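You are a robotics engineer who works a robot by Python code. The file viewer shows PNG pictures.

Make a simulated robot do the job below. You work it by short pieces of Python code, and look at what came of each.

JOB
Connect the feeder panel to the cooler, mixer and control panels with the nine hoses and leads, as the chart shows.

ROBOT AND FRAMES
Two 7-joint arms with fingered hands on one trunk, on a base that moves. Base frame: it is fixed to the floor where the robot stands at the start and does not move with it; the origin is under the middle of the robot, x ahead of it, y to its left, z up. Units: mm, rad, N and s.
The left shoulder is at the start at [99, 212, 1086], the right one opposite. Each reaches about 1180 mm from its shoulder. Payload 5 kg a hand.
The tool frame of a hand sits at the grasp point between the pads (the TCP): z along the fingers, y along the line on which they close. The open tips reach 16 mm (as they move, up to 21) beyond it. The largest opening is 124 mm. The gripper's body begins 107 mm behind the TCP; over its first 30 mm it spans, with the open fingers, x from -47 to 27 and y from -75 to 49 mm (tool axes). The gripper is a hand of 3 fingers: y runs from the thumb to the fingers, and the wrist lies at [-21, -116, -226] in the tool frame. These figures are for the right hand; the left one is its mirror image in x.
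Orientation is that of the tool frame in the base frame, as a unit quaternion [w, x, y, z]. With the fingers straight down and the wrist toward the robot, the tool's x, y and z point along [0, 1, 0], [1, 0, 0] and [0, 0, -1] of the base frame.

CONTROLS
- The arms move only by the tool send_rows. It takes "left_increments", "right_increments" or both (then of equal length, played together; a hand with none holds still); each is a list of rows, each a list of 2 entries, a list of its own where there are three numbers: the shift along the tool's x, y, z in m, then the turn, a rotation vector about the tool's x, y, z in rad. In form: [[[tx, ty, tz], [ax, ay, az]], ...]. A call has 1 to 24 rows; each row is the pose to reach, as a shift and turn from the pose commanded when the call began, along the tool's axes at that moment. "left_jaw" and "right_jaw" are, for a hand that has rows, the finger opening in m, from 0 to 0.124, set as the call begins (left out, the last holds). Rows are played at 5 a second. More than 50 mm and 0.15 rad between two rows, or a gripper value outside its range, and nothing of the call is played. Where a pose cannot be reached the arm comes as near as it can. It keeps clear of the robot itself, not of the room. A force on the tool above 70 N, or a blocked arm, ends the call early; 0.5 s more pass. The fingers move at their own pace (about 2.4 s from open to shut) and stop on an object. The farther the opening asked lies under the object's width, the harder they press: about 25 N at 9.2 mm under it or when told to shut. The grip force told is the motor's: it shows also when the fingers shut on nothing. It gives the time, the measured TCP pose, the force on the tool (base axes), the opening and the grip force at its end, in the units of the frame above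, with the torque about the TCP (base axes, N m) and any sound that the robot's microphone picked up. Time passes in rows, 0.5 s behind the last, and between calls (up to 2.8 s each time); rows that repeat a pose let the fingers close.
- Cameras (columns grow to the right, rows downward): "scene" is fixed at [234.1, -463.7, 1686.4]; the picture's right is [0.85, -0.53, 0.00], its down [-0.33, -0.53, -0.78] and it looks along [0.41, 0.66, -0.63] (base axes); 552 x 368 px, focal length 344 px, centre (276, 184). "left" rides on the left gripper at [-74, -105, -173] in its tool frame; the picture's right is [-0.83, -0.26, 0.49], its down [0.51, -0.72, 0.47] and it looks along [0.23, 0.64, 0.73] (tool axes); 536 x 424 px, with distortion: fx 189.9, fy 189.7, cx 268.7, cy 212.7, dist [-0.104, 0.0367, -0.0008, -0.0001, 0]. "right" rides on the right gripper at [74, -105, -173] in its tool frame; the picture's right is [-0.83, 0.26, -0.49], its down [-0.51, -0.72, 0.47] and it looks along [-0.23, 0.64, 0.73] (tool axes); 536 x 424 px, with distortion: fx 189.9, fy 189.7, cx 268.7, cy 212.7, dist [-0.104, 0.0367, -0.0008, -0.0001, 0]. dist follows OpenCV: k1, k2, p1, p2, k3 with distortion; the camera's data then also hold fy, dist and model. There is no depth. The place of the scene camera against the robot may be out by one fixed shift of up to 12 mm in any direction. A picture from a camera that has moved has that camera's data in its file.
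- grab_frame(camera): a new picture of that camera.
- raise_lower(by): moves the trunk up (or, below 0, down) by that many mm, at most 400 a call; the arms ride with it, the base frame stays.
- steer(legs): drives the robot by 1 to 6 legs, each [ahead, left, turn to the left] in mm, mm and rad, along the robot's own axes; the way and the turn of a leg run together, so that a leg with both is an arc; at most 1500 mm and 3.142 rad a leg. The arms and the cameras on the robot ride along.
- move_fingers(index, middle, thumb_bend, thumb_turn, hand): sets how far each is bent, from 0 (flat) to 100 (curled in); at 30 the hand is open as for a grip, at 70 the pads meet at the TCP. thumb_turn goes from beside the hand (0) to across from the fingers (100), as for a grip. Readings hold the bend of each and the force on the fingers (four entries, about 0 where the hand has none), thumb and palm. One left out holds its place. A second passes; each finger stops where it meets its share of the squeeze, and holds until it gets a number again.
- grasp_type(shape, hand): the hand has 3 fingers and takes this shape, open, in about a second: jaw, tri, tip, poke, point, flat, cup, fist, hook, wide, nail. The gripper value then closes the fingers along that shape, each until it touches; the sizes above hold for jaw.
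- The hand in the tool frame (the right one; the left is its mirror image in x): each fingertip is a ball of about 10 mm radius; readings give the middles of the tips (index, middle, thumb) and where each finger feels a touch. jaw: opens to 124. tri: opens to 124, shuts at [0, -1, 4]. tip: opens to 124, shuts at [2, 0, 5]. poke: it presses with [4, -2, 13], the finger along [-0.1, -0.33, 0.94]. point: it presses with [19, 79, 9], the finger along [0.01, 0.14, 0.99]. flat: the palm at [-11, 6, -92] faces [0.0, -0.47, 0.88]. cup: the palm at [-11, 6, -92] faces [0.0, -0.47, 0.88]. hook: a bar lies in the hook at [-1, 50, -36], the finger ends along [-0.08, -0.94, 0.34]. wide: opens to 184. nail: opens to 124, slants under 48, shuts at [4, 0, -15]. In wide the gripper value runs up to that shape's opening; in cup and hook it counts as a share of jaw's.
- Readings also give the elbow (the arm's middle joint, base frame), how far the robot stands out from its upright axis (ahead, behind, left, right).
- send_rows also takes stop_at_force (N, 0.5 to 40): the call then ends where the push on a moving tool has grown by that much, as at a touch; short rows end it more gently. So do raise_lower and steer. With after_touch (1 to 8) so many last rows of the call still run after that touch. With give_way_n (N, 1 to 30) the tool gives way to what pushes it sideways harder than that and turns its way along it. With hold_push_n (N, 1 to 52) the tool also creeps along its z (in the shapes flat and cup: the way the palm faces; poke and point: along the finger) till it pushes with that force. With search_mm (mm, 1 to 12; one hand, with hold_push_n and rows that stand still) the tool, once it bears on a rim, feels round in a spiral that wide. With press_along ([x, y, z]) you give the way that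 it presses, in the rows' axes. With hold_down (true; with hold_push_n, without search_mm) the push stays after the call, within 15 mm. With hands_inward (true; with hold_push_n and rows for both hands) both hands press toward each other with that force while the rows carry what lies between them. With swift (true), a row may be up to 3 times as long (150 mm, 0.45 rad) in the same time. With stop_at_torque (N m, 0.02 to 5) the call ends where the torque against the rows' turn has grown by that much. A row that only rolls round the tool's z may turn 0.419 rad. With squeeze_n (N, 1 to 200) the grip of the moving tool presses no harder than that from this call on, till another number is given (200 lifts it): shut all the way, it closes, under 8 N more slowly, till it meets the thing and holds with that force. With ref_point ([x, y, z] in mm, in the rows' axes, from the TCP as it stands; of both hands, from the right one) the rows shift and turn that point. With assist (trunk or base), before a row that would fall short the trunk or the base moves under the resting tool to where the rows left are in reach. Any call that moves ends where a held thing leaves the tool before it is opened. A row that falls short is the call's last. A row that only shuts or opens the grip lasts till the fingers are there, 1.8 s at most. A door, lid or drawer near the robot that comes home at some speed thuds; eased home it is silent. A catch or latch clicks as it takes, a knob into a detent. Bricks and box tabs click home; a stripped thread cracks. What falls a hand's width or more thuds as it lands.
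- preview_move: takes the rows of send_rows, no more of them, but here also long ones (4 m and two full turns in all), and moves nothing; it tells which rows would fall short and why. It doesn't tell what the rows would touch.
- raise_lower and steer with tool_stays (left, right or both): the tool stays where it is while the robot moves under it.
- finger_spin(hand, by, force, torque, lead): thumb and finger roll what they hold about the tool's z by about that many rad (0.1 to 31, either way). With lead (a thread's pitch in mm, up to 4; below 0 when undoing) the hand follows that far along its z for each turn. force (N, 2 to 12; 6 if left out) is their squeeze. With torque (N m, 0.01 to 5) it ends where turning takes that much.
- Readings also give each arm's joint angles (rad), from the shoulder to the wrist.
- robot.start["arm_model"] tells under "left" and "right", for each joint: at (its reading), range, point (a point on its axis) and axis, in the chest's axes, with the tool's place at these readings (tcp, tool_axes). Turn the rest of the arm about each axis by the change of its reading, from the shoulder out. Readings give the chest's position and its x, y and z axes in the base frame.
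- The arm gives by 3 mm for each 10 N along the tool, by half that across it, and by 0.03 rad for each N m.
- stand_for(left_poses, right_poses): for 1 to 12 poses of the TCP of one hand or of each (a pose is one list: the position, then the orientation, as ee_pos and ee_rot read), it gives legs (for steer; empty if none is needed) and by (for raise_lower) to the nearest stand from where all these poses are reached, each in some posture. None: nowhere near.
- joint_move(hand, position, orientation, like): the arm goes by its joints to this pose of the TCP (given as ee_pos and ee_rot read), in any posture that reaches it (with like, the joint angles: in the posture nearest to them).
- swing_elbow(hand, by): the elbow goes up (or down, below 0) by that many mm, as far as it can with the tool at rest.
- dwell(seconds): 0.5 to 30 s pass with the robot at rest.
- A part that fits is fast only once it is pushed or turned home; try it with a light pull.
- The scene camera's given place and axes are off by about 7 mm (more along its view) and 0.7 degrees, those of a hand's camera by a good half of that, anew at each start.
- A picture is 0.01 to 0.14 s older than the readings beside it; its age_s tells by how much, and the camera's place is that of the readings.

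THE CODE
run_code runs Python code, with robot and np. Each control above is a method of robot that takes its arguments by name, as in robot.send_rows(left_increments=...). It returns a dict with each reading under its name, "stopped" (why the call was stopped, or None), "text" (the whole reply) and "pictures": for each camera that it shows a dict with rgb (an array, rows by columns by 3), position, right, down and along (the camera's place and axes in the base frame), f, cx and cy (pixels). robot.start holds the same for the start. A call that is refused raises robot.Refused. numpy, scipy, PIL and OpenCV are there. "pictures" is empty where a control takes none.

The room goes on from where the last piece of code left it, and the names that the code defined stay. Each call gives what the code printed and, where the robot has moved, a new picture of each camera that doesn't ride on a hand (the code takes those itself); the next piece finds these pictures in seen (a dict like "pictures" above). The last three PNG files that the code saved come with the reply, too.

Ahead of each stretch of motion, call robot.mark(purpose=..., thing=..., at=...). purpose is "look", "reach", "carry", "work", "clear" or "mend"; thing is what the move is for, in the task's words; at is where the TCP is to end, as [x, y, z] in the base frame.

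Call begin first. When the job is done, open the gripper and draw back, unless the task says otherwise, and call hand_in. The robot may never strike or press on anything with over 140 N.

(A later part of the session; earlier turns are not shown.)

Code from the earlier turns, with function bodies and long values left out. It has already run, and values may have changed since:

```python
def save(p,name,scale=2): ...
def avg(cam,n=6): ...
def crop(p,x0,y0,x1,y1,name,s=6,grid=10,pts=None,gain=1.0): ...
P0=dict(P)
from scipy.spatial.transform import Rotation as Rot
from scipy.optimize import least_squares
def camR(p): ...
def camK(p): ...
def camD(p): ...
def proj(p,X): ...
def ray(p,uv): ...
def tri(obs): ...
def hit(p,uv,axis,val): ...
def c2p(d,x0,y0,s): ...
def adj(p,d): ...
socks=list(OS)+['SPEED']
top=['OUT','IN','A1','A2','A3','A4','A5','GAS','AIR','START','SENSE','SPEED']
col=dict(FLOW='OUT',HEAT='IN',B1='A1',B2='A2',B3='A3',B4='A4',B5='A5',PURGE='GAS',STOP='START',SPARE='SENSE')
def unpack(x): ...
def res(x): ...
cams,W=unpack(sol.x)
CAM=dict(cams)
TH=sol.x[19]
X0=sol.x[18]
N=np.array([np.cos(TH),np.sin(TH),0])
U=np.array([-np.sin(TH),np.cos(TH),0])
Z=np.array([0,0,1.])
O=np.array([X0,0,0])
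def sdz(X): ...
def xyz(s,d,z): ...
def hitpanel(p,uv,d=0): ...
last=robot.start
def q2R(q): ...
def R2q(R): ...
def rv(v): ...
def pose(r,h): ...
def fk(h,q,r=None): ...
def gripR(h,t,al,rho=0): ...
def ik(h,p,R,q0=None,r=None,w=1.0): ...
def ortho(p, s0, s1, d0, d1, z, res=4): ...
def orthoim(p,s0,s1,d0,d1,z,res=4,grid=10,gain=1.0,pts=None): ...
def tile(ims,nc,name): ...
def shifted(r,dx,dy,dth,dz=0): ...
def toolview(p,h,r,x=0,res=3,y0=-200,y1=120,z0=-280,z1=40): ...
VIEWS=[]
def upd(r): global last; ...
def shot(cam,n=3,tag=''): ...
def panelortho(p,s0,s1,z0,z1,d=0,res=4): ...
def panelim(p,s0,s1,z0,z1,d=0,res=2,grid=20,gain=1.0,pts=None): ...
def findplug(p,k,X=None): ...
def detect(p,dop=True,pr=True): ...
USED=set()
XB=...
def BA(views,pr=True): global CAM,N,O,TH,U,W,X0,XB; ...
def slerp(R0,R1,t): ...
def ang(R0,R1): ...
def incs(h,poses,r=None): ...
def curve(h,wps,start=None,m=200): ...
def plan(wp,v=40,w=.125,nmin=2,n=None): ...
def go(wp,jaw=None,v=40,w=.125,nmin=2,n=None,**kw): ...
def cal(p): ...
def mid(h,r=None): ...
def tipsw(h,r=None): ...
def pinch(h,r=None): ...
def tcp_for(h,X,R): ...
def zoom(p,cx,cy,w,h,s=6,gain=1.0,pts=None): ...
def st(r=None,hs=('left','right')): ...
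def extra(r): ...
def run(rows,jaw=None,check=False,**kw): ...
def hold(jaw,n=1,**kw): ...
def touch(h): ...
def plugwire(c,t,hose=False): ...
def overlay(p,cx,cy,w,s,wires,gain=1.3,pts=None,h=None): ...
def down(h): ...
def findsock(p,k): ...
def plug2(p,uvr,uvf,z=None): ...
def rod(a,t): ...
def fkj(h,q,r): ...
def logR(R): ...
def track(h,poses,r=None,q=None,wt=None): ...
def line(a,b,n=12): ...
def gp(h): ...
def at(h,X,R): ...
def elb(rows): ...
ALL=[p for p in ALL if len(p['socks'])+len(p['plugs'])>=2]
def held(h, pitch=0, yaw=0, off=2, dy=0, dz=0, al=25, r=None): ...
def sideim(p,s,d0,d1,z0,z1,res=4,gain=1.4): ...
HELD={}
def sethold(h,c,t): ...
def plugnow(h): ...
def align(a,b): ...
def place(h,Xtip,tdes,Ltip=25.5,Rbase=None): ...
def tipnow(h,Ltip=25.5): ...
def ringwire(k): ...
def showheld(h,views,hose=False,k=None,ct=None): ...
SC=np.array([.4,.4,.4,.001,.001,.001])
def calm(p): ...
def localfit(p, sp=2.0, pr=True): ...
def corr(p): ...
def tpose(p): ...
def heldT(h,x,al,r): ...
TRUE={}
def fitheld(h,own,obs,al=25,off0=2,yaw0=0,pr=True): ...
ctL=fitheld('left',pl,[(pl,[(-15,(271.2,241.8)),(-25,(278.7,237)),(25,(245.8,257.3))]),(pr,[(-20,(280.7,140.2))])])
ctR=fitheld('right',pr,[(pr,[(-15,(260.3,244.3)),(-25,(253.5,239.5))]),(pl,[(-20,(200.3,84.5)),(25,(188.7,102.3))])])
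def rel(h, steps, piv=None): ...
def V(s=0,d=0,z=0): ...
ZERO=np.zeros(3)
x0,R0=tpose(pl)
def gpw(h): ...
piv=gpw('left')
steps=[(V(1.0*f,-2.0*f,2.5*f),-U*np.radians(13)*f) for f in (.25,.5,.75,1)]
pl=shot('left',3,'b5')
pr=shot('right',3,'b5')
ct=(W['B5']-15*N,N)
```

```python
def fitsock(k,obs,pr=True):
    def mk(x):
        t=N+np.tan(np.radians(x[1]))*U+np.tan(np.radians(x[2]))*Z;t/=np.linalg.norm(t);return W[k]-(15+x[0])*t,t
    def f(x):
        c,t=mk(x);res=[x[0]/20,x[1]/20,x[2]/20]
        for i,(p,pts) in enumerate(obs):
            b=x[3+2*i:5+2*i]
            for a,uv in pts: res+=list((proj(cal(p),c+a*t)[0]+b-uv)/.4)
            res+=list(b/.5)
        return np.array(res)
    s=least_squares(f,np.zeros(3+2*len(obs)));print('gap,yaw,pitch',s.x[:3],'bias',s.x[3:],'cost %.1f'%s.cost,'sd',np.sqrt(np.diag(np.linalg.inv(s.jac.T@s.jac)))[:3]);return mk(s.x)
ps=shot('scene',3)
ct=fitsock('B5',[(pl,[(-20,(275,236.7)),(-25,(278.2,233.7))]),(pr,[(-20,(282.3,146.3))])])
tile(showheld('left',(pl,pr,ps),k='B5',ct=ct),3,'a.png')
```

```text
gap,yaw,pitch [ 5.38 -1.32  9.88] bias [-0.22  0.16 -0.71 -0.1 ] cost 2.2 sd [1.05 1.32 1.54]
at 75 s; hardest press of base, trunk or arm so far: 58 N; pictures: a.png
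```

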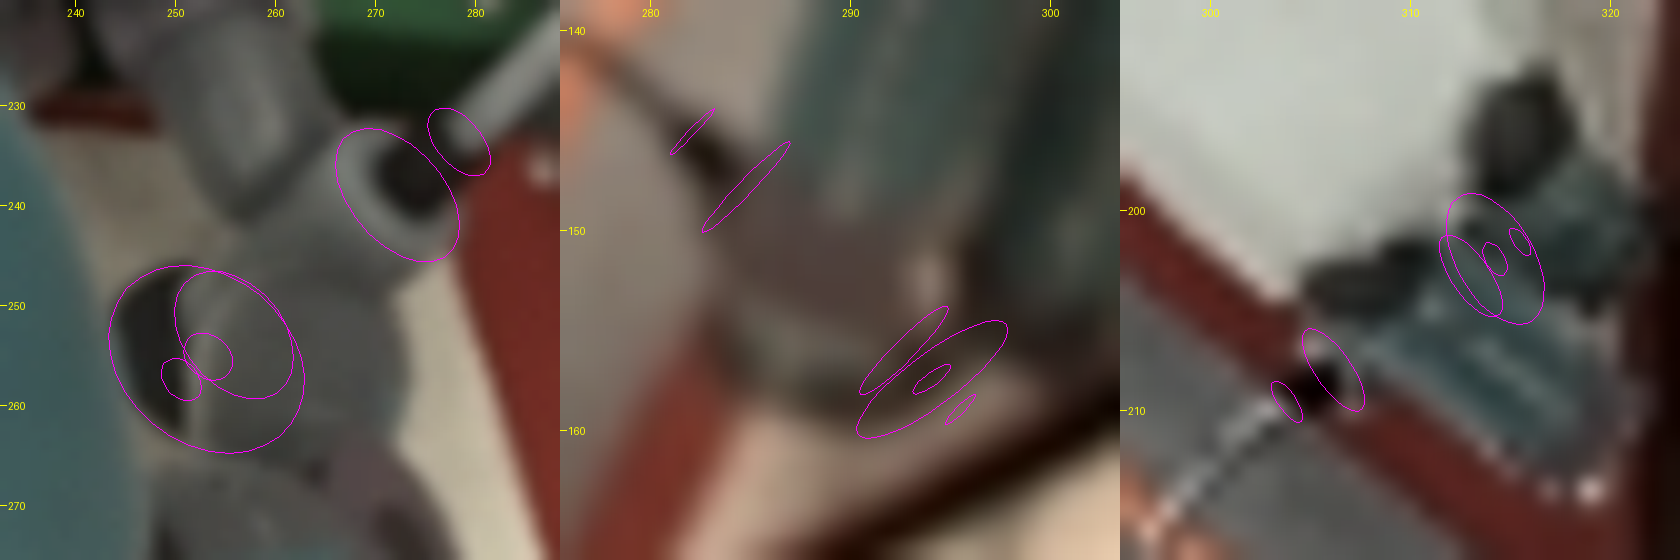

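```python
robot.mark(purpose='work',thing='grey lead plug into FEEDER B5',at=list((pose(last,'left')[0]+3*N+3*Z).round(1)))
piv=gpw('left')
steps=[(V(-.3*f,4*f,2.5*f),ZERO) for f in (.35,.7,1,1)]
r=run({'left':rel('left',steps,piv)},jaw={'left':0},squeeze_n=7);st(hs=['left']);touch('left');print(sdz(gpw('left')))
pl=shot('left',2,'b5');pr=shot('right',2,'b5');localfit(pl,pr=False);localfit(pr,pr=False);ct=(W['B5']-20*N,N)
tile(showheld('left',(pl,pr),k='B5',ct=ct),2,'a.png')
```

```text
t 76.4 stopped: None
left pinch [211.6  20.  925.9] F(s,d,z) [-3.4  3.6 -4.2] gap 5.6 grip 7.6 tips [-5.6, 14.0, -13.5] [-5.3, -17.3, -14.9] ff [12.5, 0.0, 0.0, 0.0, 8.0, 0.0] elbow [ 602.  462. 1091.] q [1.698, 0.438, -1.22, 1.274, 1.361, -0.822, -1.007]
['left_touch: [[-1.1, 6.3, -6.5], -, [-4.0, -9.4, -10.4]]']
[211.58  16.07 922.52]
at 76 s; hardest press of base, trunk or arm so far: 58 N; pictures: scene, a.png
```

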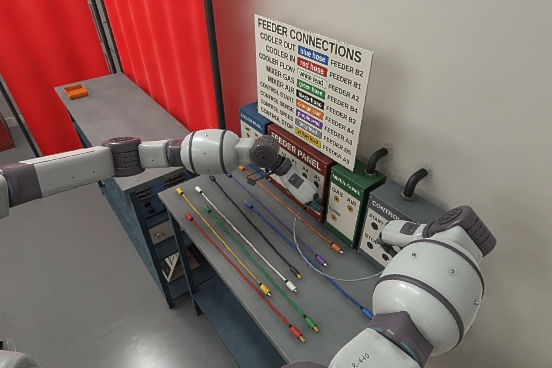

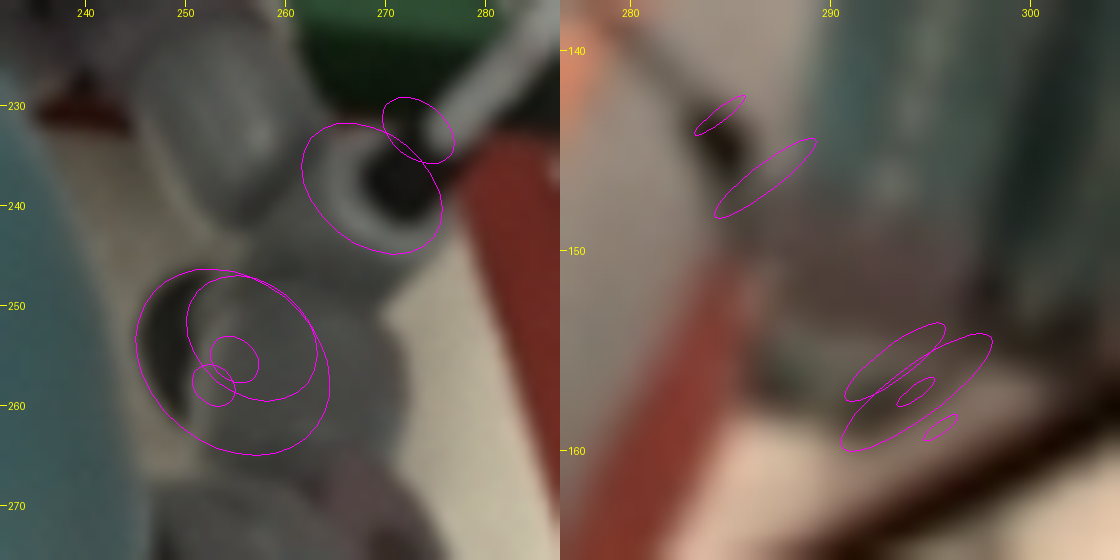

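```python
piv=gpw('left')
steps=[(V(-1.5*f,1*f,-1*f),-U*np.radians(3)*f) for f in (.5,1,1)]
r=run({'left':rel('left',steps,piv)},jaw={'left':0},squeeze_n=20);st(hs=['left']);touch('left');print(sdz(gpw('left')))
r=run({'left':rel('left',[(V(0,-d,0),ZERO) for d in (1.5,3,4.5,6,7.5,9,10.5)])},stop_at_force=18);st(hs=['left']);touch('left');print(sdz(gpw('left')))
pl=shot('left',2,'b5');pr=shot('right',2,'b5');localfit(pl,pr=False);localfit(pr,pr=False);ct=(W['B5']-15*N,N)
tile(showheld('left',(pl,pr),k='B5',ct=ct),2,'a.png')
```

```text
t 77.3 stopped: None
left pinch [211.6  19.6 925.3] F(s,d,z) [ 1.1 -0.6 -3. ] gap 4.9 grip 19.6 tips [-6.8, 12.7, -13.1] [-2.7, -17.1, -16.8] ff [19.8, 0.1, 0.1, 0.0, 20.1, 0.0] elbow [ 610.  463. 1088.] q [1.686, 0.452, -1.225, 1.309, 1.309, -0.784, -0.986]
['left_touch: [[-1.1, 5.8, -6.2], -, [-2.6, -9.6, -9.1]]']
[211.55  15.5  922.09]
>> stopped in row 7 (left hand): the force on the tool changed by as much as was asked; the commanded pose now lies on the row's line, as far along as the tool got
t 79.5 stopped: stopped in row 7 (left hand): the force on the tool changed by as much as was asked; the commanded pose now lies on the row's line, as far along as the tool got
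left pinch [209.4  16.  924.7] F(s,d,z) [ 1.1  3.3 -0.7] gap 5.2 grip 19.3 tips [-6.0, 12.0, -14.4] [-5.2, -17.6, -15.1] ff [19.1, 4.2, 0.0, 0.0, 21.6, 0.1] elbow [ 604.  462. 1086.] q [1.686, 0.44, -1.22, 1.288, 1.314, -0.78, -1.009]
['left_touch: [[-2.2, 5.3, -7.9], [23.4, 29.6, -31.7], [-1.6, -9.7, -8.1]]']
[209.29  11.88 921.51]
at 80 s; hardest press of base, trunk or arm so far: 58 N; pictures: scene, a.png
```

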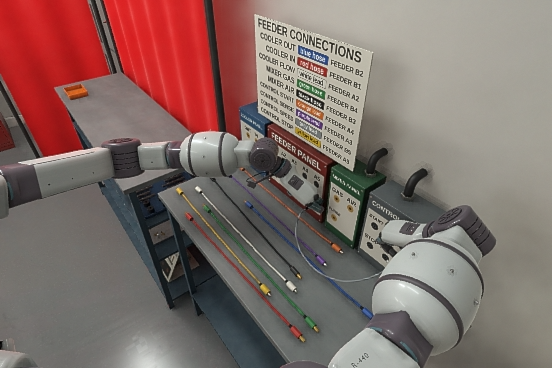

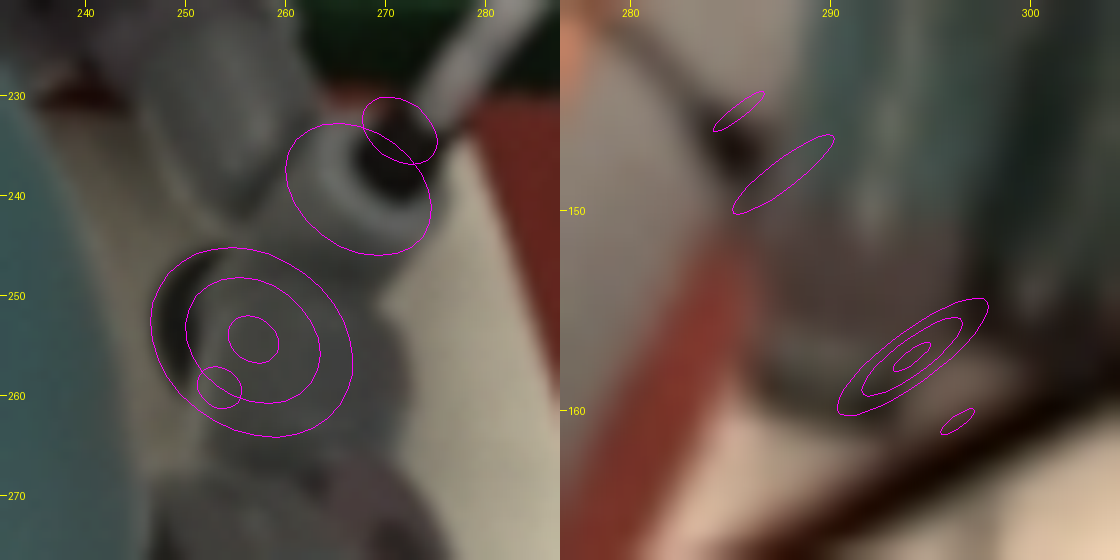

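```python
piv=gpw('left')
robot.mark(purpose='mend',thing='grey lead plug in B5, grip further back',at=list((pose(last,'left')[0]-10*N).round(1)))
steps=[(V(0,1,0),ZERO),(V(.3,2,0),ZERO),(V(.6,6,0),-U*np.radians(3)),(V(.8,10,0),-U*np.radians(6))]
r=run({'left':rel('left',steps,piv)},jaw={'left':24});st(hs=['left']);touch('left');print(sdz(gpw('left')))
pl=shot('left',4,'b5');pr=shot('right',4,'b5');localfit(pl);localfit(pr);ct=(W['B5']-15*N,N)
tile(showheld('left',(pl,pr),k='B5',ct=ct)+[zoom(pl,262,246,56,56,10,2.2)],3,'a.png')
```

```text
t 81.3 stopped: None
left pinch [208.   23.6 925.6] F(s,d,z) [ 0.6  0.  -0.6] gap 26.2 grip 0.1 tips [-5.4, 23.1, -14.5] [-2.6, -23.8, -16.2] ff [0.0, 0.1, 0.1, 0.0, 0.0, 0.1] elbow [ 622.  473. 1077.] q [1.655, 0.482, -1.229, 1.386, 1.183, -0.707, -0.939]
[]
[207.93  19.21 922.81]
left b5 A4(-0.8,1.0) B3(-1.2,1.4) START(0.9,1.4) SENSE(0.2,2.2) STOP(0.9,2.0) SPARE(1.5,1.9) SPEED(1.7,2.0)
  dv [ 2.93  0.55 -2.26  0.02  2.36  0.46] cost 4.7 ['A4', 'B3', 'START', 'SENSE', 'STOP', 'SPARE', 'SPEED']
right b5 A4(1.3,-1.4) A5(0.5,-1.8) PURGE(0.7,-1.7) STOP(-2.8,-0.1)
  dv [ 1.35 -2.46  1.23 -0.09  1.21  1.51] cost 5.6 ['A4', 'A5', 'PURGE', 'STOP']
at 81 s; hardest press of base, trunk or arm so far: 58 N; pictures: scene, a.png
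```

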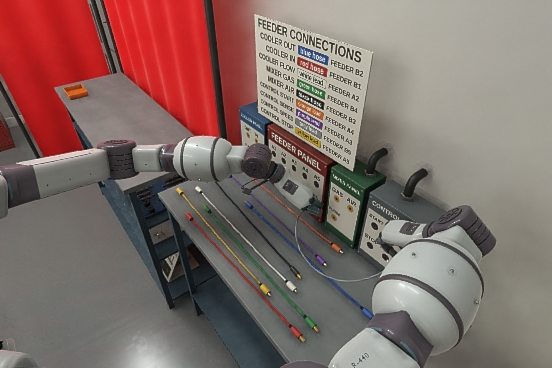

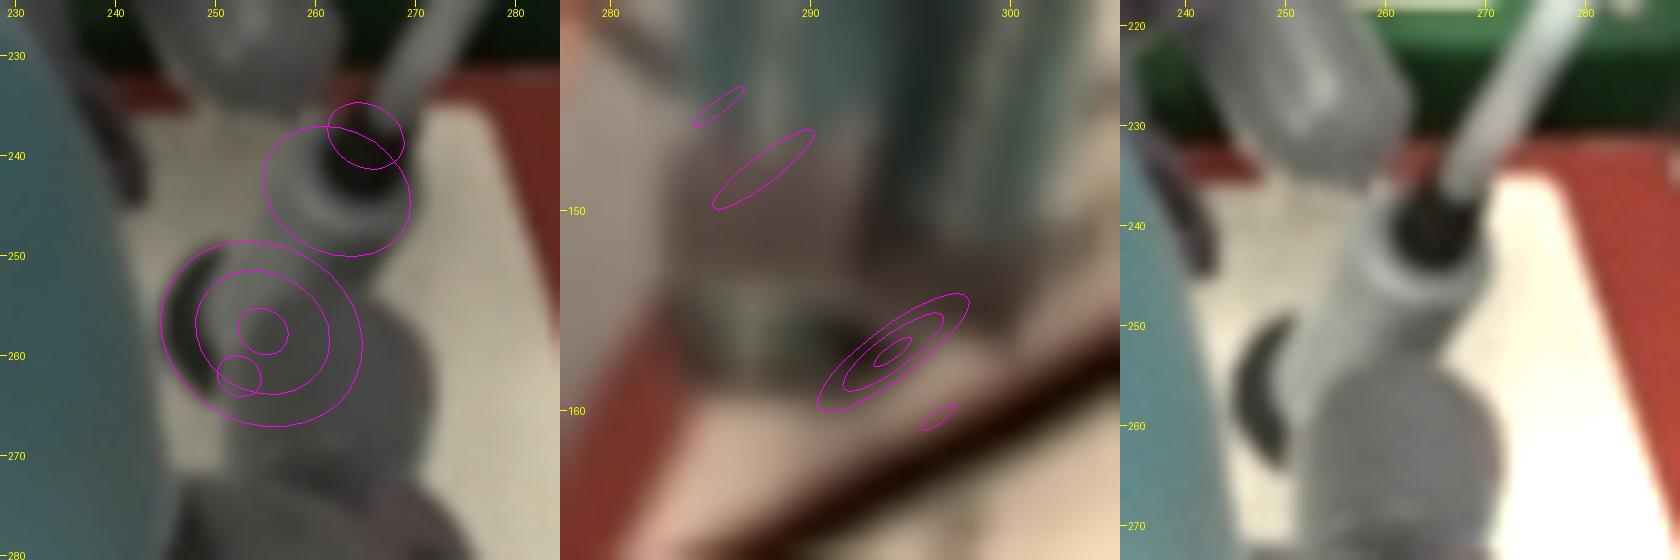

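```python
robot.mark(purpose='work',thing='grey lead plug home in FEEDER B5',at=list((pose(last,'left')[0]+2*N).round(1)))
r=run({'left':rel('left',[(V(.3,1,-.5),ZERO)]*6)},jaw={'left':0},squeeze_n=20);st(hs=['left']);touch('left');print(sdz(gpw('left')))
r=run({'left':rel('left',[(V(0,-d,0),ZERO) for d in (2,4,6,8,10,11)])},stop_at_force=20);st(hs=['left']);touch('left');print(sdz(gpw('left')))
pl=shot('left',4,'b5');localfit(pl,pr=False);ct=(W['B5']-15*N,N)
tile(showheld('left',(pl,),k='B5',ct=ct)+[zoom(pl,262,246,56,56,10,2.2)],2,'a.png')
print(last['text'])
```

```text
t 83.0 stopped: None
left pinch [210.4  26.3 924.2] F(s,d,z) [ 0.6 -0.9  0.2] gap 7.7 grip 11.0 tips [-6.7, 13.4, -14.5] [-2.8, -17.4, -15.7] ff [15.5, 0.1, 0.1, 0.0, 15.9, 0.0] elbow [ 623.  474. 1078.] q [1.655, 0.483, -1.229, 1.391, 1.18, -0.707, -0.932]
['left_touch: [[-2.6, 6.4, -8.2], -, [-1.1, -10.3, -7.6]]']
[210.38  21.91 921.4 ]
>> heard: snap
t 84.5 stopped: None
left pinch [208.9  21.  926.4] F(s,d,z) [ 1.7 15.6  1.6] gap 8.5 grip 19.9 tips [-4.9, 11.9, -14.8] [-4.0, -18.2, -17.1] ff [19.5, 0.0, 0.0, 0.0, 21.1, 0.1] elbow [ 617.  470. 1076.] q [1.658, 0.471, -1.225, 1.363, 1.197, -0.707, -0.96]
['left_touch: [[-1.3, 4.6, -9.8], -, [-3.5, -10.3, -9.8]]']
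[208.88  16.53 923.62]
t: 84.5
left_ee_pos: [784.5, 204.5, 917.4]
left_ee_rot: [-0.018, 0.933, 0.07, 0.353]
left_wrist_force: [-15.7, 0.1, 1.6]
left_wrist_torque: [0.05, -0.03, 0.01]
left_finger_gap: 8.5
left_grasp_force: 19.9
left_shape: nail
left_bend: [74.0, 100.0, 50.0, 100.0]
left_finger forces: [19.5, 0.0, 0.0, 0.0, 21.1, 0.1]
left_fingertips: [[-4.9, 11.9, -14.8], [13.3, -1.2, -71.5], [-4.0, -18.2, -17.1]]
left_touch: [[-1.3, 4.6, -9.8], -, [-3.5, -10.3, -9.8]]
left_joint angles: [1.658, 0.471, -1.225, 1.363, 1.197, -0.707, -0.96]
left_elbow: [282.2, 566.4, 1076.2]
right_ee_pos: [794.8, -137.9, 994.6]
right_ee_rot: [0.163, -0.084, 0.983, 0.014]
right_wrist_force: [0.1, -0.3, -0.7]
right_wrist_torque: [0.06, -0.04, -0.02]
right_finger_gap: 6.5
right_grasp_force: 8.2
right_shape: nail
right_bend: [74.0, 100.0, 50.0, 100.0]
right_finger forces: [7.5, 0.0, 0.0, 0.0, 7.4, 0.1]
right_fingertips: [[6.0, 11.7, -14.1], [-13.2, -2.6, -70.5], [4.2, -16.0, -15.5]]
right_touch: [[4.6, 5.3, -9.7], -, [3.2, -9.0, -11.2]]
right_joint angles: [1.969, 0.773, -1.452, 0.963, 2.129, -1.25, -1.665]
right_elbow: [331.8, -350.1, 1212.7]
left joints allow a turn about the tool's z of: [2.793, -4.189]
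trunk travel left (down, up): [-430.0, 134.0]
robot x, y, heading: [-162.6, 115.3, 0.104]
stands out: [956.0, 261.0, 492.0, 622.0]
chest position: [-106.2, 124.7, 1244.9]
chest axes: [[0.8827, 0.0929, -0.4606], [-0.1046, 0.9945, 0.0], [0.4581, 0.0482, 0.8876]]
heard: snap
hardest press of base, trunk or arm so far: 58 N
at 85 s; hardest press of base, trunk or arm so far: 58 N; pictures: scene, a.png
```

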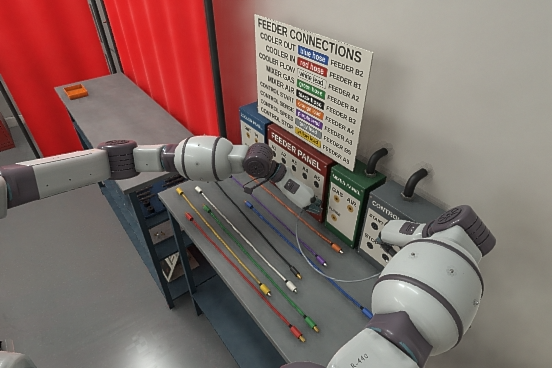

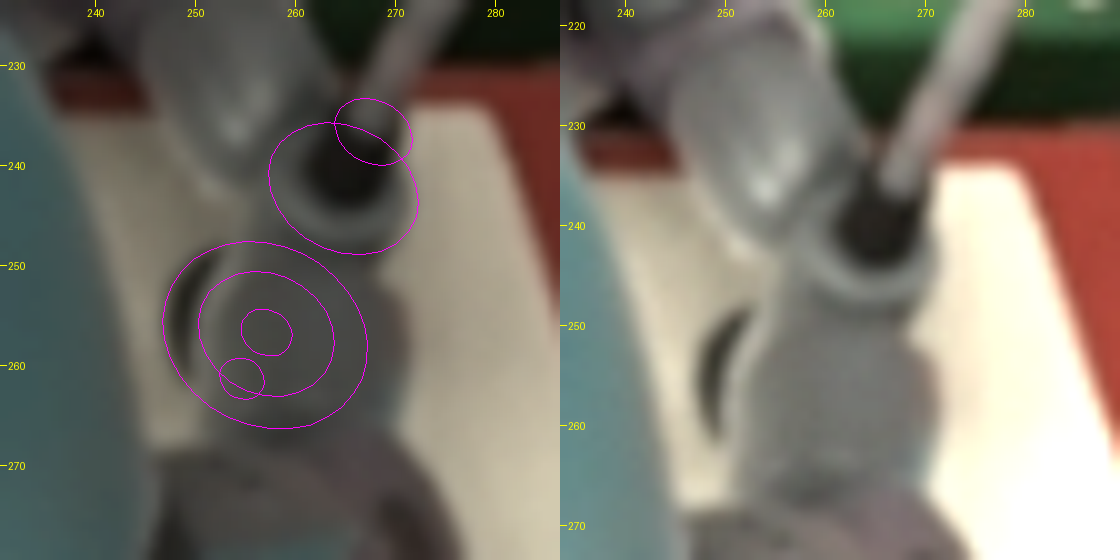

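```python
r=run({'left':rel('left',[(V(0,d,0),ZERO) for d in (4,7,8,8)])});st(hs=['left']);print(sdz(gpw('left')))
```

```text
t 85.8 stopped: None
left pinch [209.8  22.5 925.8] F(s,d,z) [ 1.1 -2.6  1.4] gap 6.9 grip 20.2 tips [-5.6, 12.0, -13.9] [-3.3, -16.5, -16.2] ff [14.1, 0.1, 0.0, 0.0, 14.4, 0.0] elbow [ 621.  472. 1079.] q [1.656, 0.476, -1.223, 1.377, 1.189, -0.709, -0.946]
[209.79  18.03 923.06]
at 86 s; hardest press of base, trunk or arm so far: 58 N; pictures: scene
```

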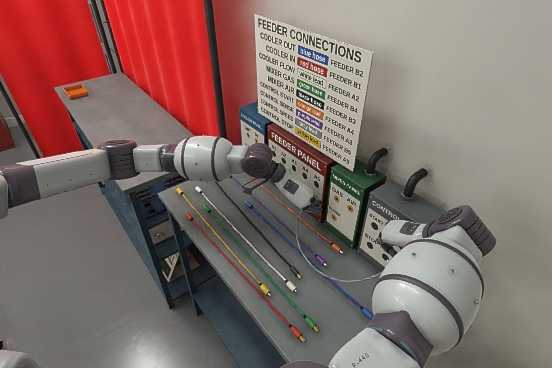

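```python
USED.add('B5')
robot.mark(purpose='clear',thing='grey lead plug in FEEDER B5',at=list((pose(last,'left')[0]+V(0,45,50)).round(1)))
r=run({'left':rel('left',[(V(0,-1,0),ZERO),(V(0,-1,0),ZERO),(V(0,1,3),ZERO),(V(0,10,16),ZERO),(V(0,28,36),ZERO),(V(0,45,50),ZERO)])},jaw={'left':25});st();touch('right')
pl=shot('left',4,'speed');pr=shot('right',4,'speed');ps=shot('scene',3);localfit(pl);localfit(pr)
x0,R0=tpose(pr);ct=(x0+R0@HELD['right'][0],R0@HELD['right'][1])
tile(showheld('right',(pr,pl),k='SPEED',ct=ct)+showheld('left',(pl,pr),k='B5',ct=(W['B5']-15*N,N)),2,'a.png')
```

```text
t 88.5 stopped: None
left pinch [206.4  68.4 975.1] F(s,d,z) [-0.1  0.  -0.6] gap 26.0 grip 0.1 tips [-5.5, 23.7, -15.2] [-2.8, -22.2, -17.2] ff [0.0, 0.0, 0.0, 0.1, 0.1, 0.0] elbow [ 653.  483. 1093.] q [1.682, 0.55, -1.216, 1.564, 1.119, -0.784, -0.792]
right pinch [-138.3   38.5 1005.5] F(s,d,z) [-0.3 -0.5 -0.1] gap 6.5 grip 8.1 tips [6.0, 11.7, -14.1] [4.2, -16.0, -15.5] ff [7.7, 0.0, 0.1, 0.1, 7.3, 0.0] elbow [-302.  511. 1208.] q [1.969, 0.773, -1.452, 0.963, 2.129, -1.25, -1.665]
['right_touch: [[4.1, 4.8, -9.9], -, [2.9, -8.6, -11.2]]']
left speed A3(-1.0,0.5) B3(-1.1,0.9) B4(-0.9,1.2) SENSE(1.0,2.2) STOP(1.4,2.1) SPARE(2.2,2.2)
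  dv [ 1.45  0.34 -3.12  0.42  2.95  1.3 ] cost 4.3 ['A3', 'B3', 'B4', 'SENSE', 'STOP', 'SPARE']
right speed A4(1.7,-0.7) A5(0.6,-1.2) STOP(-2.5,-0.1)
  dv [ 1.48 -2.8   2.09 -0.42  0.4   1.39] cost 4.9 ['A4', 'A5', 'STOP']
at 89 s; hardest press of base, trunk or arm so far: 58 N; pictures: scene, a.png
```

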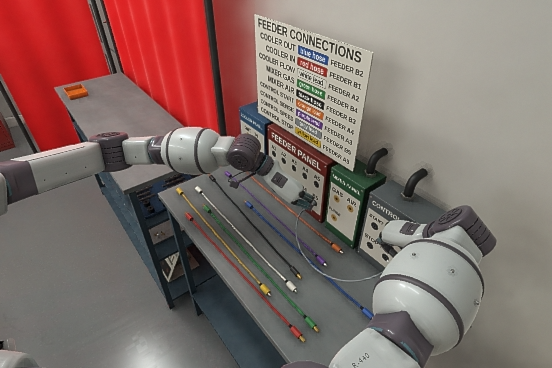

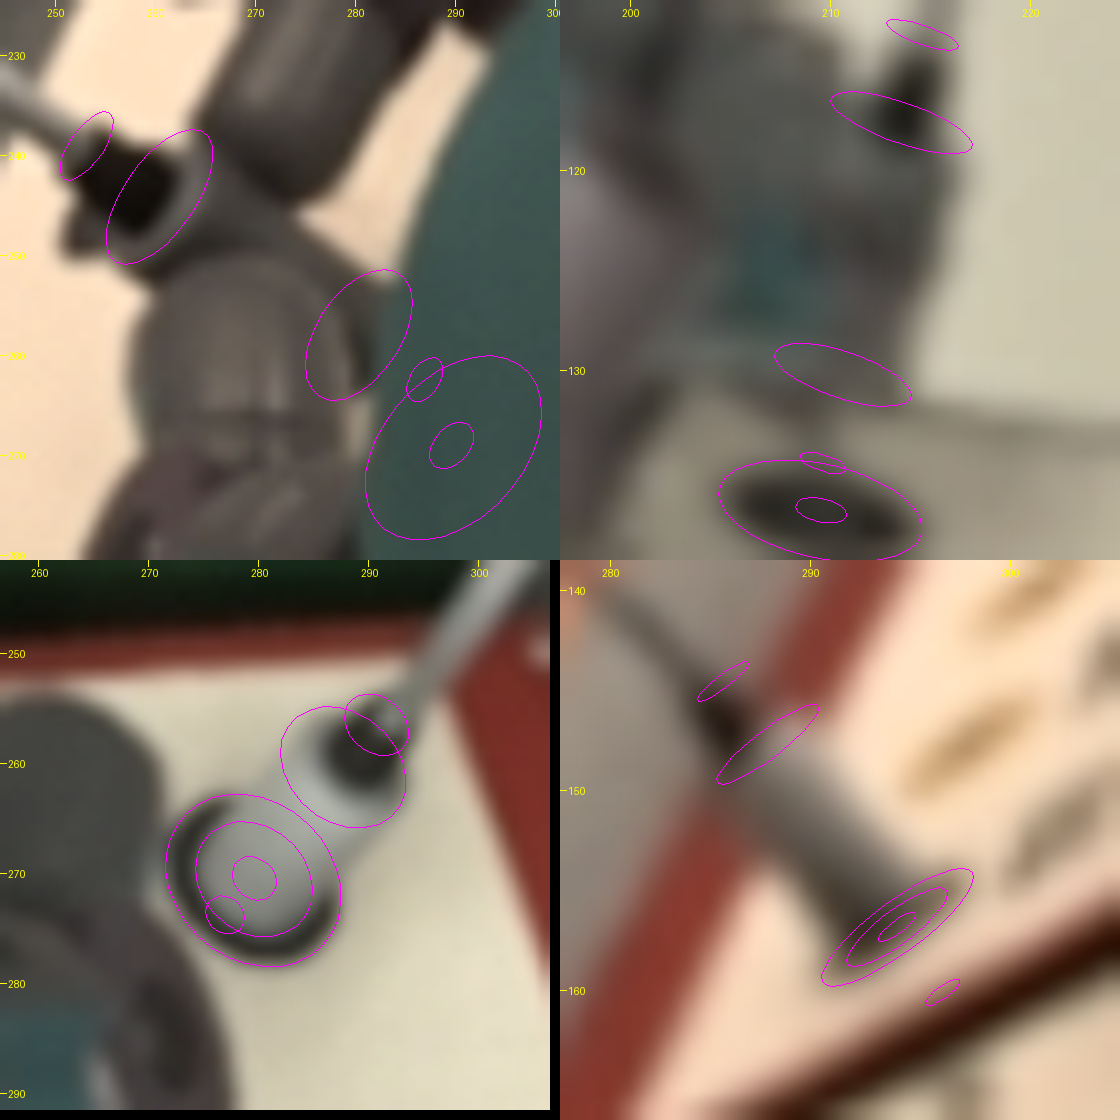

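```python
MOUNT={}
for h in('left','right'):
    ms=[]
    for p,r in [(P0[h],robot.start)]+[(v,v['read']) for v in VIEWS if v['cam']==h and v['tag'] in('stand',)]:
        x,R=pose(r,h);ms.append((R.T@(p['position']-x),R.T@camR(p)))
    print([m[0] for m in ms],[np.degrees(logR(m[1]@ms[0][1].T)) for m in ms])
    MOUNT[h]=(np.mean([m[0] for m in ms],0),Rot.from_matrix([m[1] for m in ms]).mean().as_matrix())
print(MOUNT)
def rawpose(p):
    m,Rm=MOUNT[p['cam']];R=camR(p)@Rm.T;return p['position']-R@m,R
def tpose(p):
    Rc,tc=corr(p);x,R=rawpose(p);return Rc@x+tc,Rc@R
for v in VIEWS:
    if v['cam']!='scene' and v['tag']:
        a=rawpose(v);b=pose(v['read'],v['cam']);print(v['cam'],v['tag'],(sdz(a[0])-sdz(b[0])).round(1),np.degrees(logR(a[1]@b[1].T)).round(2),end=' | ')
```

```text
[array([ -75.4 , -106.19, -173.4 ]), array([ -73.59, -105.24, -173.58])] [array([-0., -0.,  0.]), array([ 0.25,  0.27, -0.08])]
[array([  73.84, -104.84, -171.35]), array([  72.07, -105.04, -171.6 ])] [array([-0.,  0.,  0.]), array([ 0.04,  0.1 , -0.  ])]
{'left': (array([ -74.5 , -105.72, -173.49]), array([[-0.83,  0.51,  0.23],
       [-0.26, -0.72,  0.64],
       [ 0.49,  0.47,  0.73]])), 'right': (array([  72.96, -104.94, -171.47]), array([[-0.83, -0.51, -0.23],
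       [ 0.26, -0.72,  0.64],
       [-0.49,  0.47,  0.73]]))}
left stand [ 1.4 -0.   0. ] [0.12 0.14 0.04] | right stand [-0.7  0.2  0. ] [0.05 0.03 0.  ] | left greyhover [ 1.8 -2.   0.7] [-0.03  0.05  0.05] | right greyhover [ 0.5 -0.9  1.4] [ 0.22  0.03 -0.01] | left greydown [ 1.2  0.3 -0.6] [-0.16  0.04  0.35] | right greydown [2.6 1.7 0. ] [-0.06 -0.   -0.1 ] | left greygrip [1.2 0.5 0.1] [-0.11  0.11  0.21] | right greygrip [ 1.  -1.6  0.7] [ 0.15 -0.08  0.06] | left greylift [1.7 0.2 1.1] [-0.11  0.13  0.1 ] | right greylift [2.  1.  1.9] [ 0.07 -0.15 -0.03] | left greypre [ 0.7 -2.2 -0.1] [ 0.09 -0.02  0.26] | right greypre [1.1 1.4 0.5] [-0.15 -0.01 -0.06] | left greynear [ 0.6 -1.3  0.4] [0.14 0.04 0.06] | right greynear [-1.2  1.8 -0.8] [-0.04  0.13 -0.03] | left b5 [ 0.3 -1.8  0.6] [ 0.2   0.03 -0.02] | right b5 [-2.1  2.5 -0.4] [-0.02 -0.    0.24] | left b5 [-1.7 -0.9  0.4] [-0.04  0.14  0.01] | right b5 [ 0.2  2.2 -0.3] [ 0.04 -0.03  0.17] | left b5 [-2.4 -0.7  0.8] [ 0.09 -0.01  0.1 ] | right b5 [-2.   2.9  0.3] [ 0.1  -0.09  0.17] | left b5 [ 0.3 -1.7 -0.1] [ 0.09 -0.11  0.03] | right b5 [-2.2  3.3  0.4] [ 0.07 -0.    0.18] | left b5 [-0.6 -1.4  0.7] [-0.05  0.03  0.01] | right b5 [-2.   3.1  0.4] [ 0.08 -0.1   0.17] | left b5 [ 0.7 -1.5 -1.3] [0.05 0.01 0.21] | left speed [-0.7 -2.8 -0.4] [-0.    0.04  0.24] | right speed [-1.1  1.6 -0.4] [ 0.09 -0.08  0.17] |
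at 89 s; hardest press of base, trunk or arm so far: 58 N; pictures: none, as the robot has not moved
```

```python
for h in('left','right'):
    ms=[]
    for v in VIEWS:
        if v['cam']==h:
            x,R=pose(v['read'],h);ms.append((R.T@(v['position']-x),R.T@camR(v)))
    MOUNT[h]=(np.mean([m[0] for m in ms],0),Rot.from_matrix([m[1] for m in ms]).mean().as_matrix());print(MOUNT[h][0],np.std([m[0] for m in ms],0))
    MOUNT[h]=(np.array([-74. if h=='left' else 74,-105,-173]),MOUNT[h][1])
import inspect
SC[:]=[.8,.8,.8,.0015,.0015,.0015]
def cal(p): return adj(p,CAM[p['cam']]+(0.01 if p['cam']=='scene' else 1)*p.get('dv',np.zeros(6))*SC)
def BA(views,pr=True):
    global XB,CAM,TH,X0,N,U,O,W
    nb=35
    def un(x):
        cams={c:x[6*i:6*i+6] for i,c in enumerate(['scene','left','right'])};x0,th,zt,zb,zp=x[18:23]
        u=np.array([-np.sin(th),np.cos(th),0]);s=dict(zip(top,x[23:35]))
        return cams,{k:np.array([x0,0,zt if k in top else zb])+u*s[col.get(k,k)] for k in socks}
    pre=[]
    for p in views:
        ks=list(p['socks']);uv=np.array(list(p['socks'].values()));w=np.array([1/np.hypot(.15,.12*p['f']/np.linalg.norm(W[k]-p['position'])) for k in ks])[:,None];pre.append((ks,uv,w))
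    def vres(i,cams,Wn,dv):
        p=views[i];ks,uv,w=pre[i];sc=0.01 if p['cam']=='scene' else 1
        return np.r_[((proj(adj(p,cams[p['cam']]+sc*dv*SC),[Wn[k] for k in ks])-uv)*w).ravel(),dv]
    def gres(x,cams,Wn):
        r=[]
        for c in cams:
            sp,sr=(np.array([5,5,7.]),.007) if c=='scene' else (np.array([2.3,2.3,3.]),.005)
            r+= [cams[c][:3]/sp,cams[c][3:]/sr]
        r.append([(x[20]-x[21]-80)/.05,x[22]-860]);ds=-np.diff(x[23:35]);r.append((ds[[0,2,3,4,5,7,9,10]]-56)/.05)
        return np.concatenate(r)
    x=XB[:35].copy();dvs=[np.zeros(6) for p in views]
    for it in range(5):
        cams,Wn=un(x);r0=[vres(i,cams,Wn,dvs[i]) for i in range(len(views))]+[gres(x,cams,Wn)];off=np.r_[0,np.cumsum([len(a) for a in r0])];r=np.concatenate(r0)
        J=np.zeros((len(r),nb+6*len(views)))
        for j in range(nb):
            e=1e-5;x2=x.copy();x2[j]+=e;c2,W2=un(x2)
            for i in range(len(views)):
                if j<18 and views[i]['cam']!=['scene','left','right'][j//6]: continue
                J[off[i]:off[i+1],j]=(vres(i,c2,W2,dvs[i])-r0[i])/e
            J[off[-2]:,j]=(gres(x2,c2,W2)-r0[-1])/e
        for i in range(len(views)):
            for j in range(6):
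                d2=dvs[i].copy();d2[j]+=1e-3;J[off[i]:off[i+1],nb+6*i+j]=(vres(i,cams,Wn,d2)-r0[i])/1e-3
        wt=1/np.sqrt(1+(r/2.5)**2) if it else np.ones(len(r))
        dx=np.linalg.lstsq(J*wt[:,None],-r*wt,rcond=None)[0];x=x+dx[:nb];dvs=[dvs[i]+dx[nb+6*i:nb+6*i+6] for i in range(len(views))]
    for p,dv in zip(views,dvs): p['dv']=dv
    XB=x;CAM,Wn=un(x);W.update(Wn);X0,TH=x[18:20]
    N=np.array([np.cos(TH),np.sin(TH),0]);U=np.array([-np.sin(TH),np.cos(TH),0]);O=np.array([X0,0,0])
    sd=np.sqrt(np.diag(np.linalg.inv((J*wt[:,None]).T@(J*wt[:,None]))))
    if pr:
        print('chi2 %.0f/%d'%(r@r,len(r)),'plane',x[18:22],'th %.4f'%TH,'sd',sd[18:22],'s',x[23:35],'sd',sd[23:35:4])
        for c in CAM: print(c,CAM[c][:3],np.degrees(CAM[c][3:]))
        print('dv',[round(float(np.abs(d).max()),1) for d in dvs])
for v in VIEWS:
    if v['tag'] in('greynear','speed') or (v['tag']=='b5' and v['cam']=='left'): ALL.append(v)
ALL=[p for p in ALL if len(p.get('socks',{}))>=2]
BA(ALL)
ctR=fitheld('right',pr,[(pr,[(-15,(260.3,244.3)),(-25,(253.5,239.7)),(15,(280.2,258.5))]),(pl,[(-20,(213.7,116.8)),(25,(209.4,134.3))])])
print(sdz(W['SPEED']))
tile(showheld('right',(pr,pl),k='SPEED',ct=ctR),2,'a.png')
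```

```text
[ -73.06 -104.7  -173.1 ] [0.58 1.01 0.64]
[  73.82 -105.45 -172.49] [1.28 1.23 0.67]
chi2 168/552 plane [ 812.5     0.1  1002.34  922.4 ] th 0.1021 sd [0.38 0.   0.84 0.84] s [ 600.26  544.26  434.52  378.46  322.45  266.42  210.44  120.72   64.69  -26.22  -82.23 -138.23] sd [0.43 0.37 0.38]
scene [-5.76 -6.11  2.76] [ 0.12 -0.15  0.27]
left [ 2.91 -0.83 -2.38] [-0.22  0.47  0.37]
right [ 4.04 -0.91  2.2 ] [0.33 0.3  0.28]
dv [0.0, 1.1, 0.4, 1.4, 0.9, 0.1, 0.5, 0.8, 0.9, 0.8, 1.3, 0.5, 0.2, 1.3, 0.7, 0.5, 0.6, 0.6, 0.9, 1.1, 1.1, 0.6, 1.1, 2.1, 0.9, 1.0]
right pitch,yaw,off,dy,dz [12.41  0.75  4.46  0.36  0.24] bias [-0.01 -0.07 -0.41  0.37] cost 4.1 tip(25.5) [-135.23    7.88 1002.76] dir(s,z) deg [4.53 6.23]
[-138.23   -0.   1002.34]
at 89 s; hardest press of base, trunk or arm so far: 58 N; pictures: a.png
```

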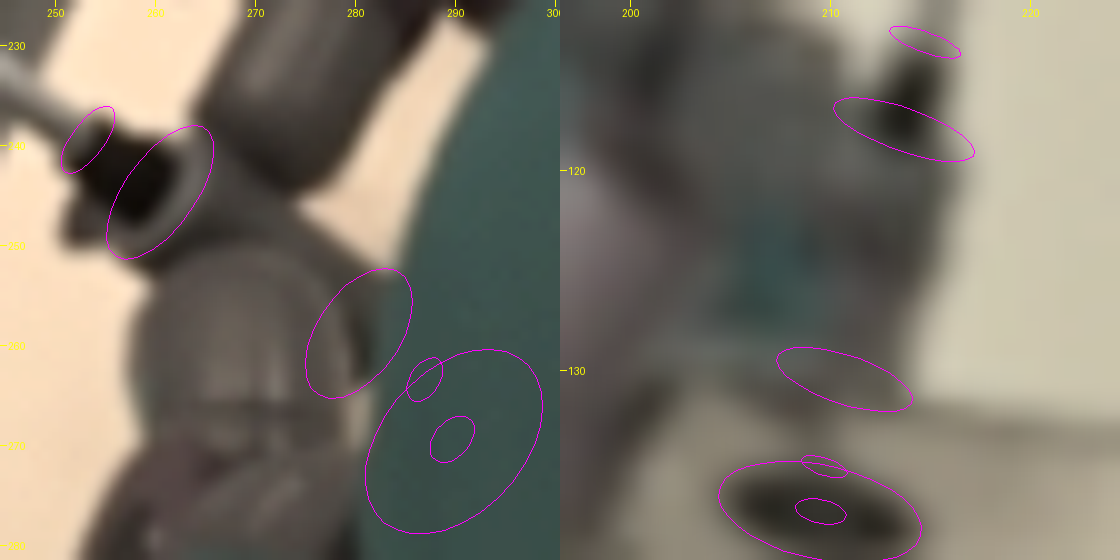

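```python
tip=tipnow('right')
robot.mark(purpose='work',thing='grey lead plug into CONTROL SPEED',at=list((pose(last,'right')[0]+19*N).round(1)))
dr=-Z*np.radians(4)
steps=[(V(-1.5,-1,-.2),dr*.5),(V(-3,-3,-.4),dr),(V(-3,-5.5,-.4),dr)]+[(V(-3,-d,-.4),dr) for d in (7,8.5,10,11.5,13)]
r=run({'right':rel('right',steps,tip)},stop_at_force=3.5);st(hs=['right']);touch('right')
pl=shot('left',3,'speed');pr=shot('right',3,'speed');localfit(pl,pr=False);localfit(pr);x0,R0=tpose(pr);ct=(x0+R0@HELD['right'][0],R0@HELD['right'][1]);print(sdz(ct[0]+25.5*ct[1]))
tile(showheld('right',(pr,pl),k='SPEED',ct=ct),2,'a.png')
```

```text
>> stopped in row 8 (right hand): the force on the tool changed by as much as was asked; the commanded pose now lies on the row's line, as far along as the tool got
t 90.8 stopped: stopped in row 8 (right hand): the force on the tool changed by as much as was asked; the commanded pose now lies on the row's line, as far along as the tool got
right pinch [-139.2   27.6 1004.5] F(s,d,z) [ 0.2 -0.8 -0.9] gap 6.4 grip 14.1 tips [6.0, 11.7, -14.1] [4.2, -16.0, -15.5] ff [12.8, 0.0, 0.0, 0.0, 12.4, 0.0] elbow [-299.  513. 1208.] q [1.967, 0.763, -1.447, 0.948, 2.105, -1.213, -1.607]
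['right_touch: [[2.0, 5.3, -8.0], -, [0.9, -8.7, -9.8]]']
right speed A4(2.6,-1.5) A5(2.1,-1.6) GAS(1.5,-1.8) AIR(0.1,-0.5) PURGE(1.6,-1.8) STOP(0.3,-1.9)
  dv [ 0.76 -0.51  0.77 -0.25  0.91  0.06] cost 2.2 ['A4', 'A5', 'GAS', 'AIR', 'PURGE', 'STOP']
[-136.72   -4.06 1002.68]
at 91 s; hardest press of base, trunk or arm so far: 58 N; pictures: scene, a.png
```

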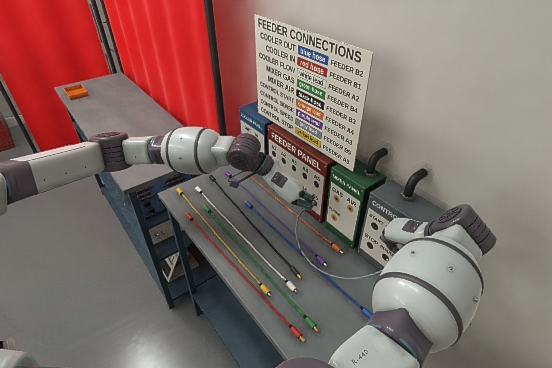

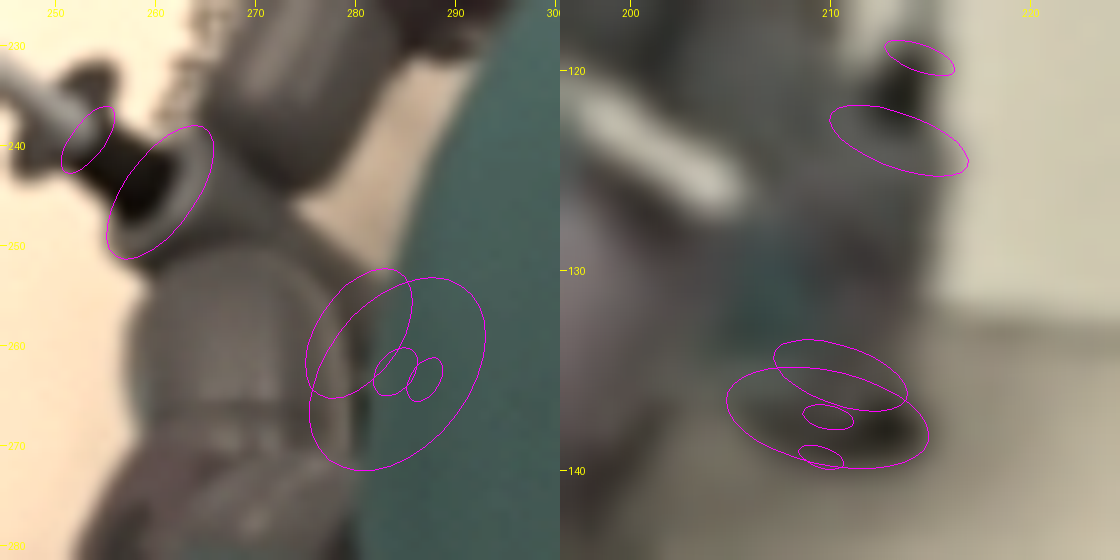

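```python
piv=gpw('right')
steps=[(V(0,0,.5),ZERO)]+[(V(0,-3.0*f,.5+1.8*f),-U*np.radians(20)*f) for f in (.15,.35,.6,.85,1)]
r=run({'right':rel('right',steps,piv)},jaw={'right':0},squeeze_n=6);st(hs=['right']);touch('right');print(sdz(gpw('right')))
pl=shot('left',3,'speed');pr=shot('right',3,'speed');localfit(pl,pr=False);localfit(pr)
tile(showheld('right',(pr,pl),k='SPEED',ct=(W['SPEED']-20*N,N)),2,'a.png')
```

```text
t 92.7 stopped: None
right pinch [-137.7   26.2 1006.7] F(s,d,z) [-0.8  0.4 -0.7] gap 6.5 grip 2.6 tips [6.0, 11.7, -14.1] [4.2, -16.0, -15.5] ff [2.9, 0.0, 0.0, 0.0, 3.3, 0.0] elbow [-356.  568. 1184.] q [1.88, 0.929, -1.388, 1.248, 2.053, -0.857, -1.719]
['right_touch: [[6.9, 5.7, -7.2], -, [3.7, -11.4, -5.4]]']
[-137.46   23.32 1002.64]
right speed A2(6.6,-3.2) A3(5.8,-2.4) A4(4.7,-2.4) A5(3.9,-2.4) GAS(2.4,-2.9) AIR(1.8,-2.4) PURGE(2.8,-3.2) STOP(0.2,-3.2)
  dv [ 2.66 -0.56  1.73 -1.05  0.47  0.21] cost 3.4 ['A2', 'A3', 'A4', 'A5', 'GAS', 'AIR', 'PURGE', 'STOP']
at 93 s; hardest press of base, trunk or arm so far: 58 N; pictures: scene, a.png
```

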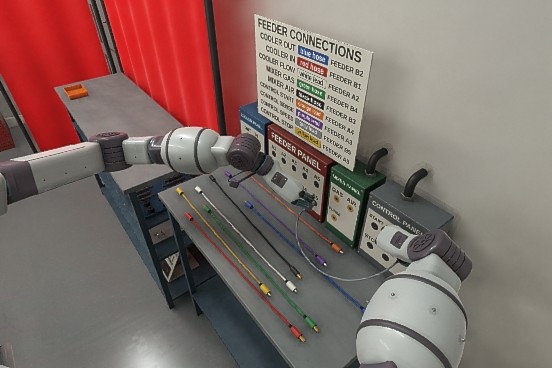

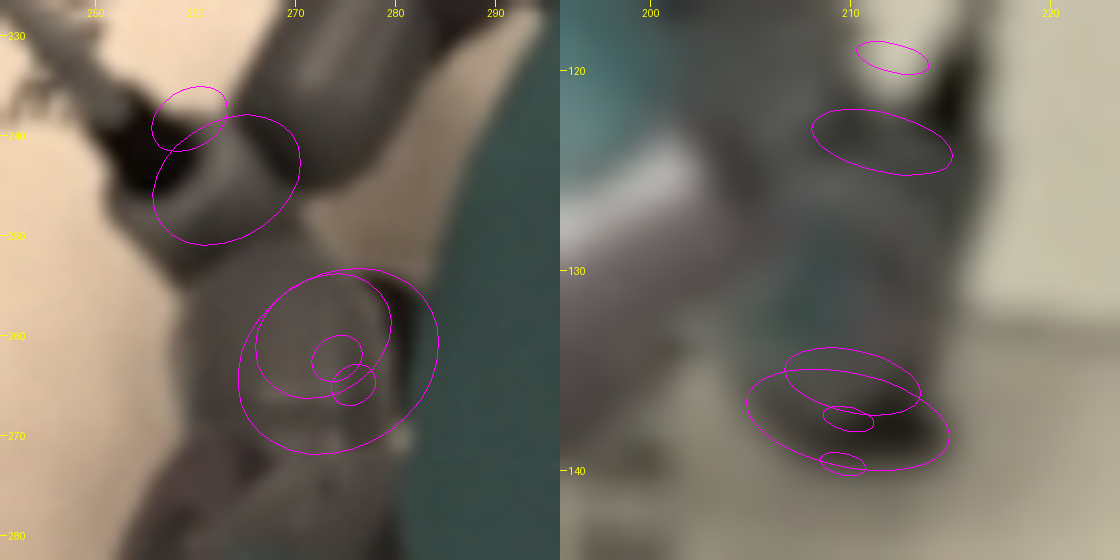

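```python
ct=fitsock('SPEED',[(pr,[(-15,(257.6,245.3)),(-25,(252.5,238.6))]),(pl,[(-20,(215,121.5))])])
x0,R0=tpose(pr);g=x0+R0@gp('right');print('grip point',sdz(g),'plug centre',sdz(ct[0]),'axis at grip',sdz(ct[0]+ct[1]*((g-ct[0])@ct[1])))
tile(showheld('right',(pr,pl),k='SPEED',ct=ct),2,'a.png')
```

```text
gap,yaw,pitch [5.92 1.1  9.24] bias [-0.02  0.18  0.12 -0.14] cost 2.0 sd [0.94 1.19 1.24]
grip point [-137.3    23.27 1002.47] plug centre [-138.62   20.65  998.98] axis at grip [-138.66   22.63  998.66]
at 93 s; hardest press of base, trunk or arm so far: 58 N; pictures: a.png
```

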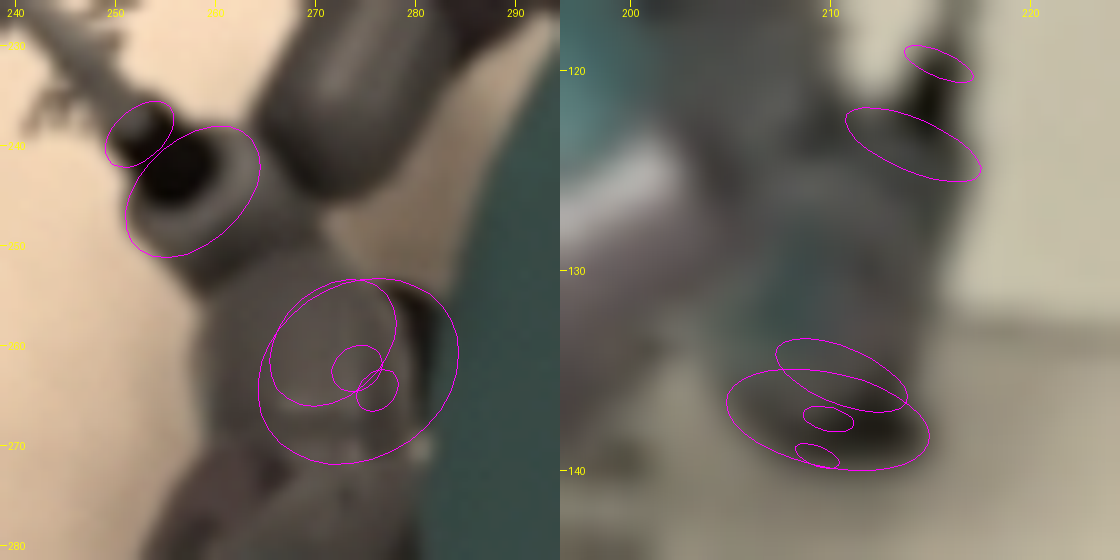

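```python
piv=gpw('right')
robot.mark(purpose='mend',thing='grey lead plug in SPEED, grip at its middle',at=list((pose(last,'right')[0]+V(-1,2,-5)).round(1)))
r=run({'right':rel('right',[(V(-.4,.7,-1.5),-U*.02),(V(-.8,1.5,-3.5),-U*.06),(V(-1,2,-4.8),-U*.087)],piv)},jaw={'right':19});st(hs=['right'])
hold({'right':0},n=4,squeeze_n=14);st(hs=['right']);touch('right')
pl=shot('left',2,'speed');pr=shot('right',2,'speed');localfit(pl,pr=False);localfit(pr,pr=False)
tile(showheld('right',(pr,pl),k='SPEED',ct=ct),2,'a.png')
```

```text
>> heard: thud
t 94.5 stopped: None
right pinch [-138.6   29.4 1001.5] F(s,d,z) [-0.4 -1.  -0.4] gap 17.4 grip 0.0 tips [4.4, 19.0, -13.9] [3.0, -21.0, -15.9] ff [0.0, 0.0, 0.1, 0.0, 0.0, 0.0] elbow [-366.  585. 1180.] q [1.836, 0.965, -1.365, 1.316, 2.035, -0.759, -1.758]
t 96.7 stopped: None
right pinch [-138.7   31.2 1001.3] F(s,d,z) [-0.2  0.1 -0.2] gap 0.0 grip 13.2 tips [7.1, 6.0, -15.5] [3.1, -8.3, -16.6] ff [0.0, 0.1, 0.0, 0.0, 0.1, 0.0] elbow [-366.  585. 1180.] q [1.836, 0.965, -1.365, 1.314, 2.035, -0.761, -1.759]
[]
at 97 s; hardest press of base, trunk or arm so far: 58 N; pictures: scene, a.png
```

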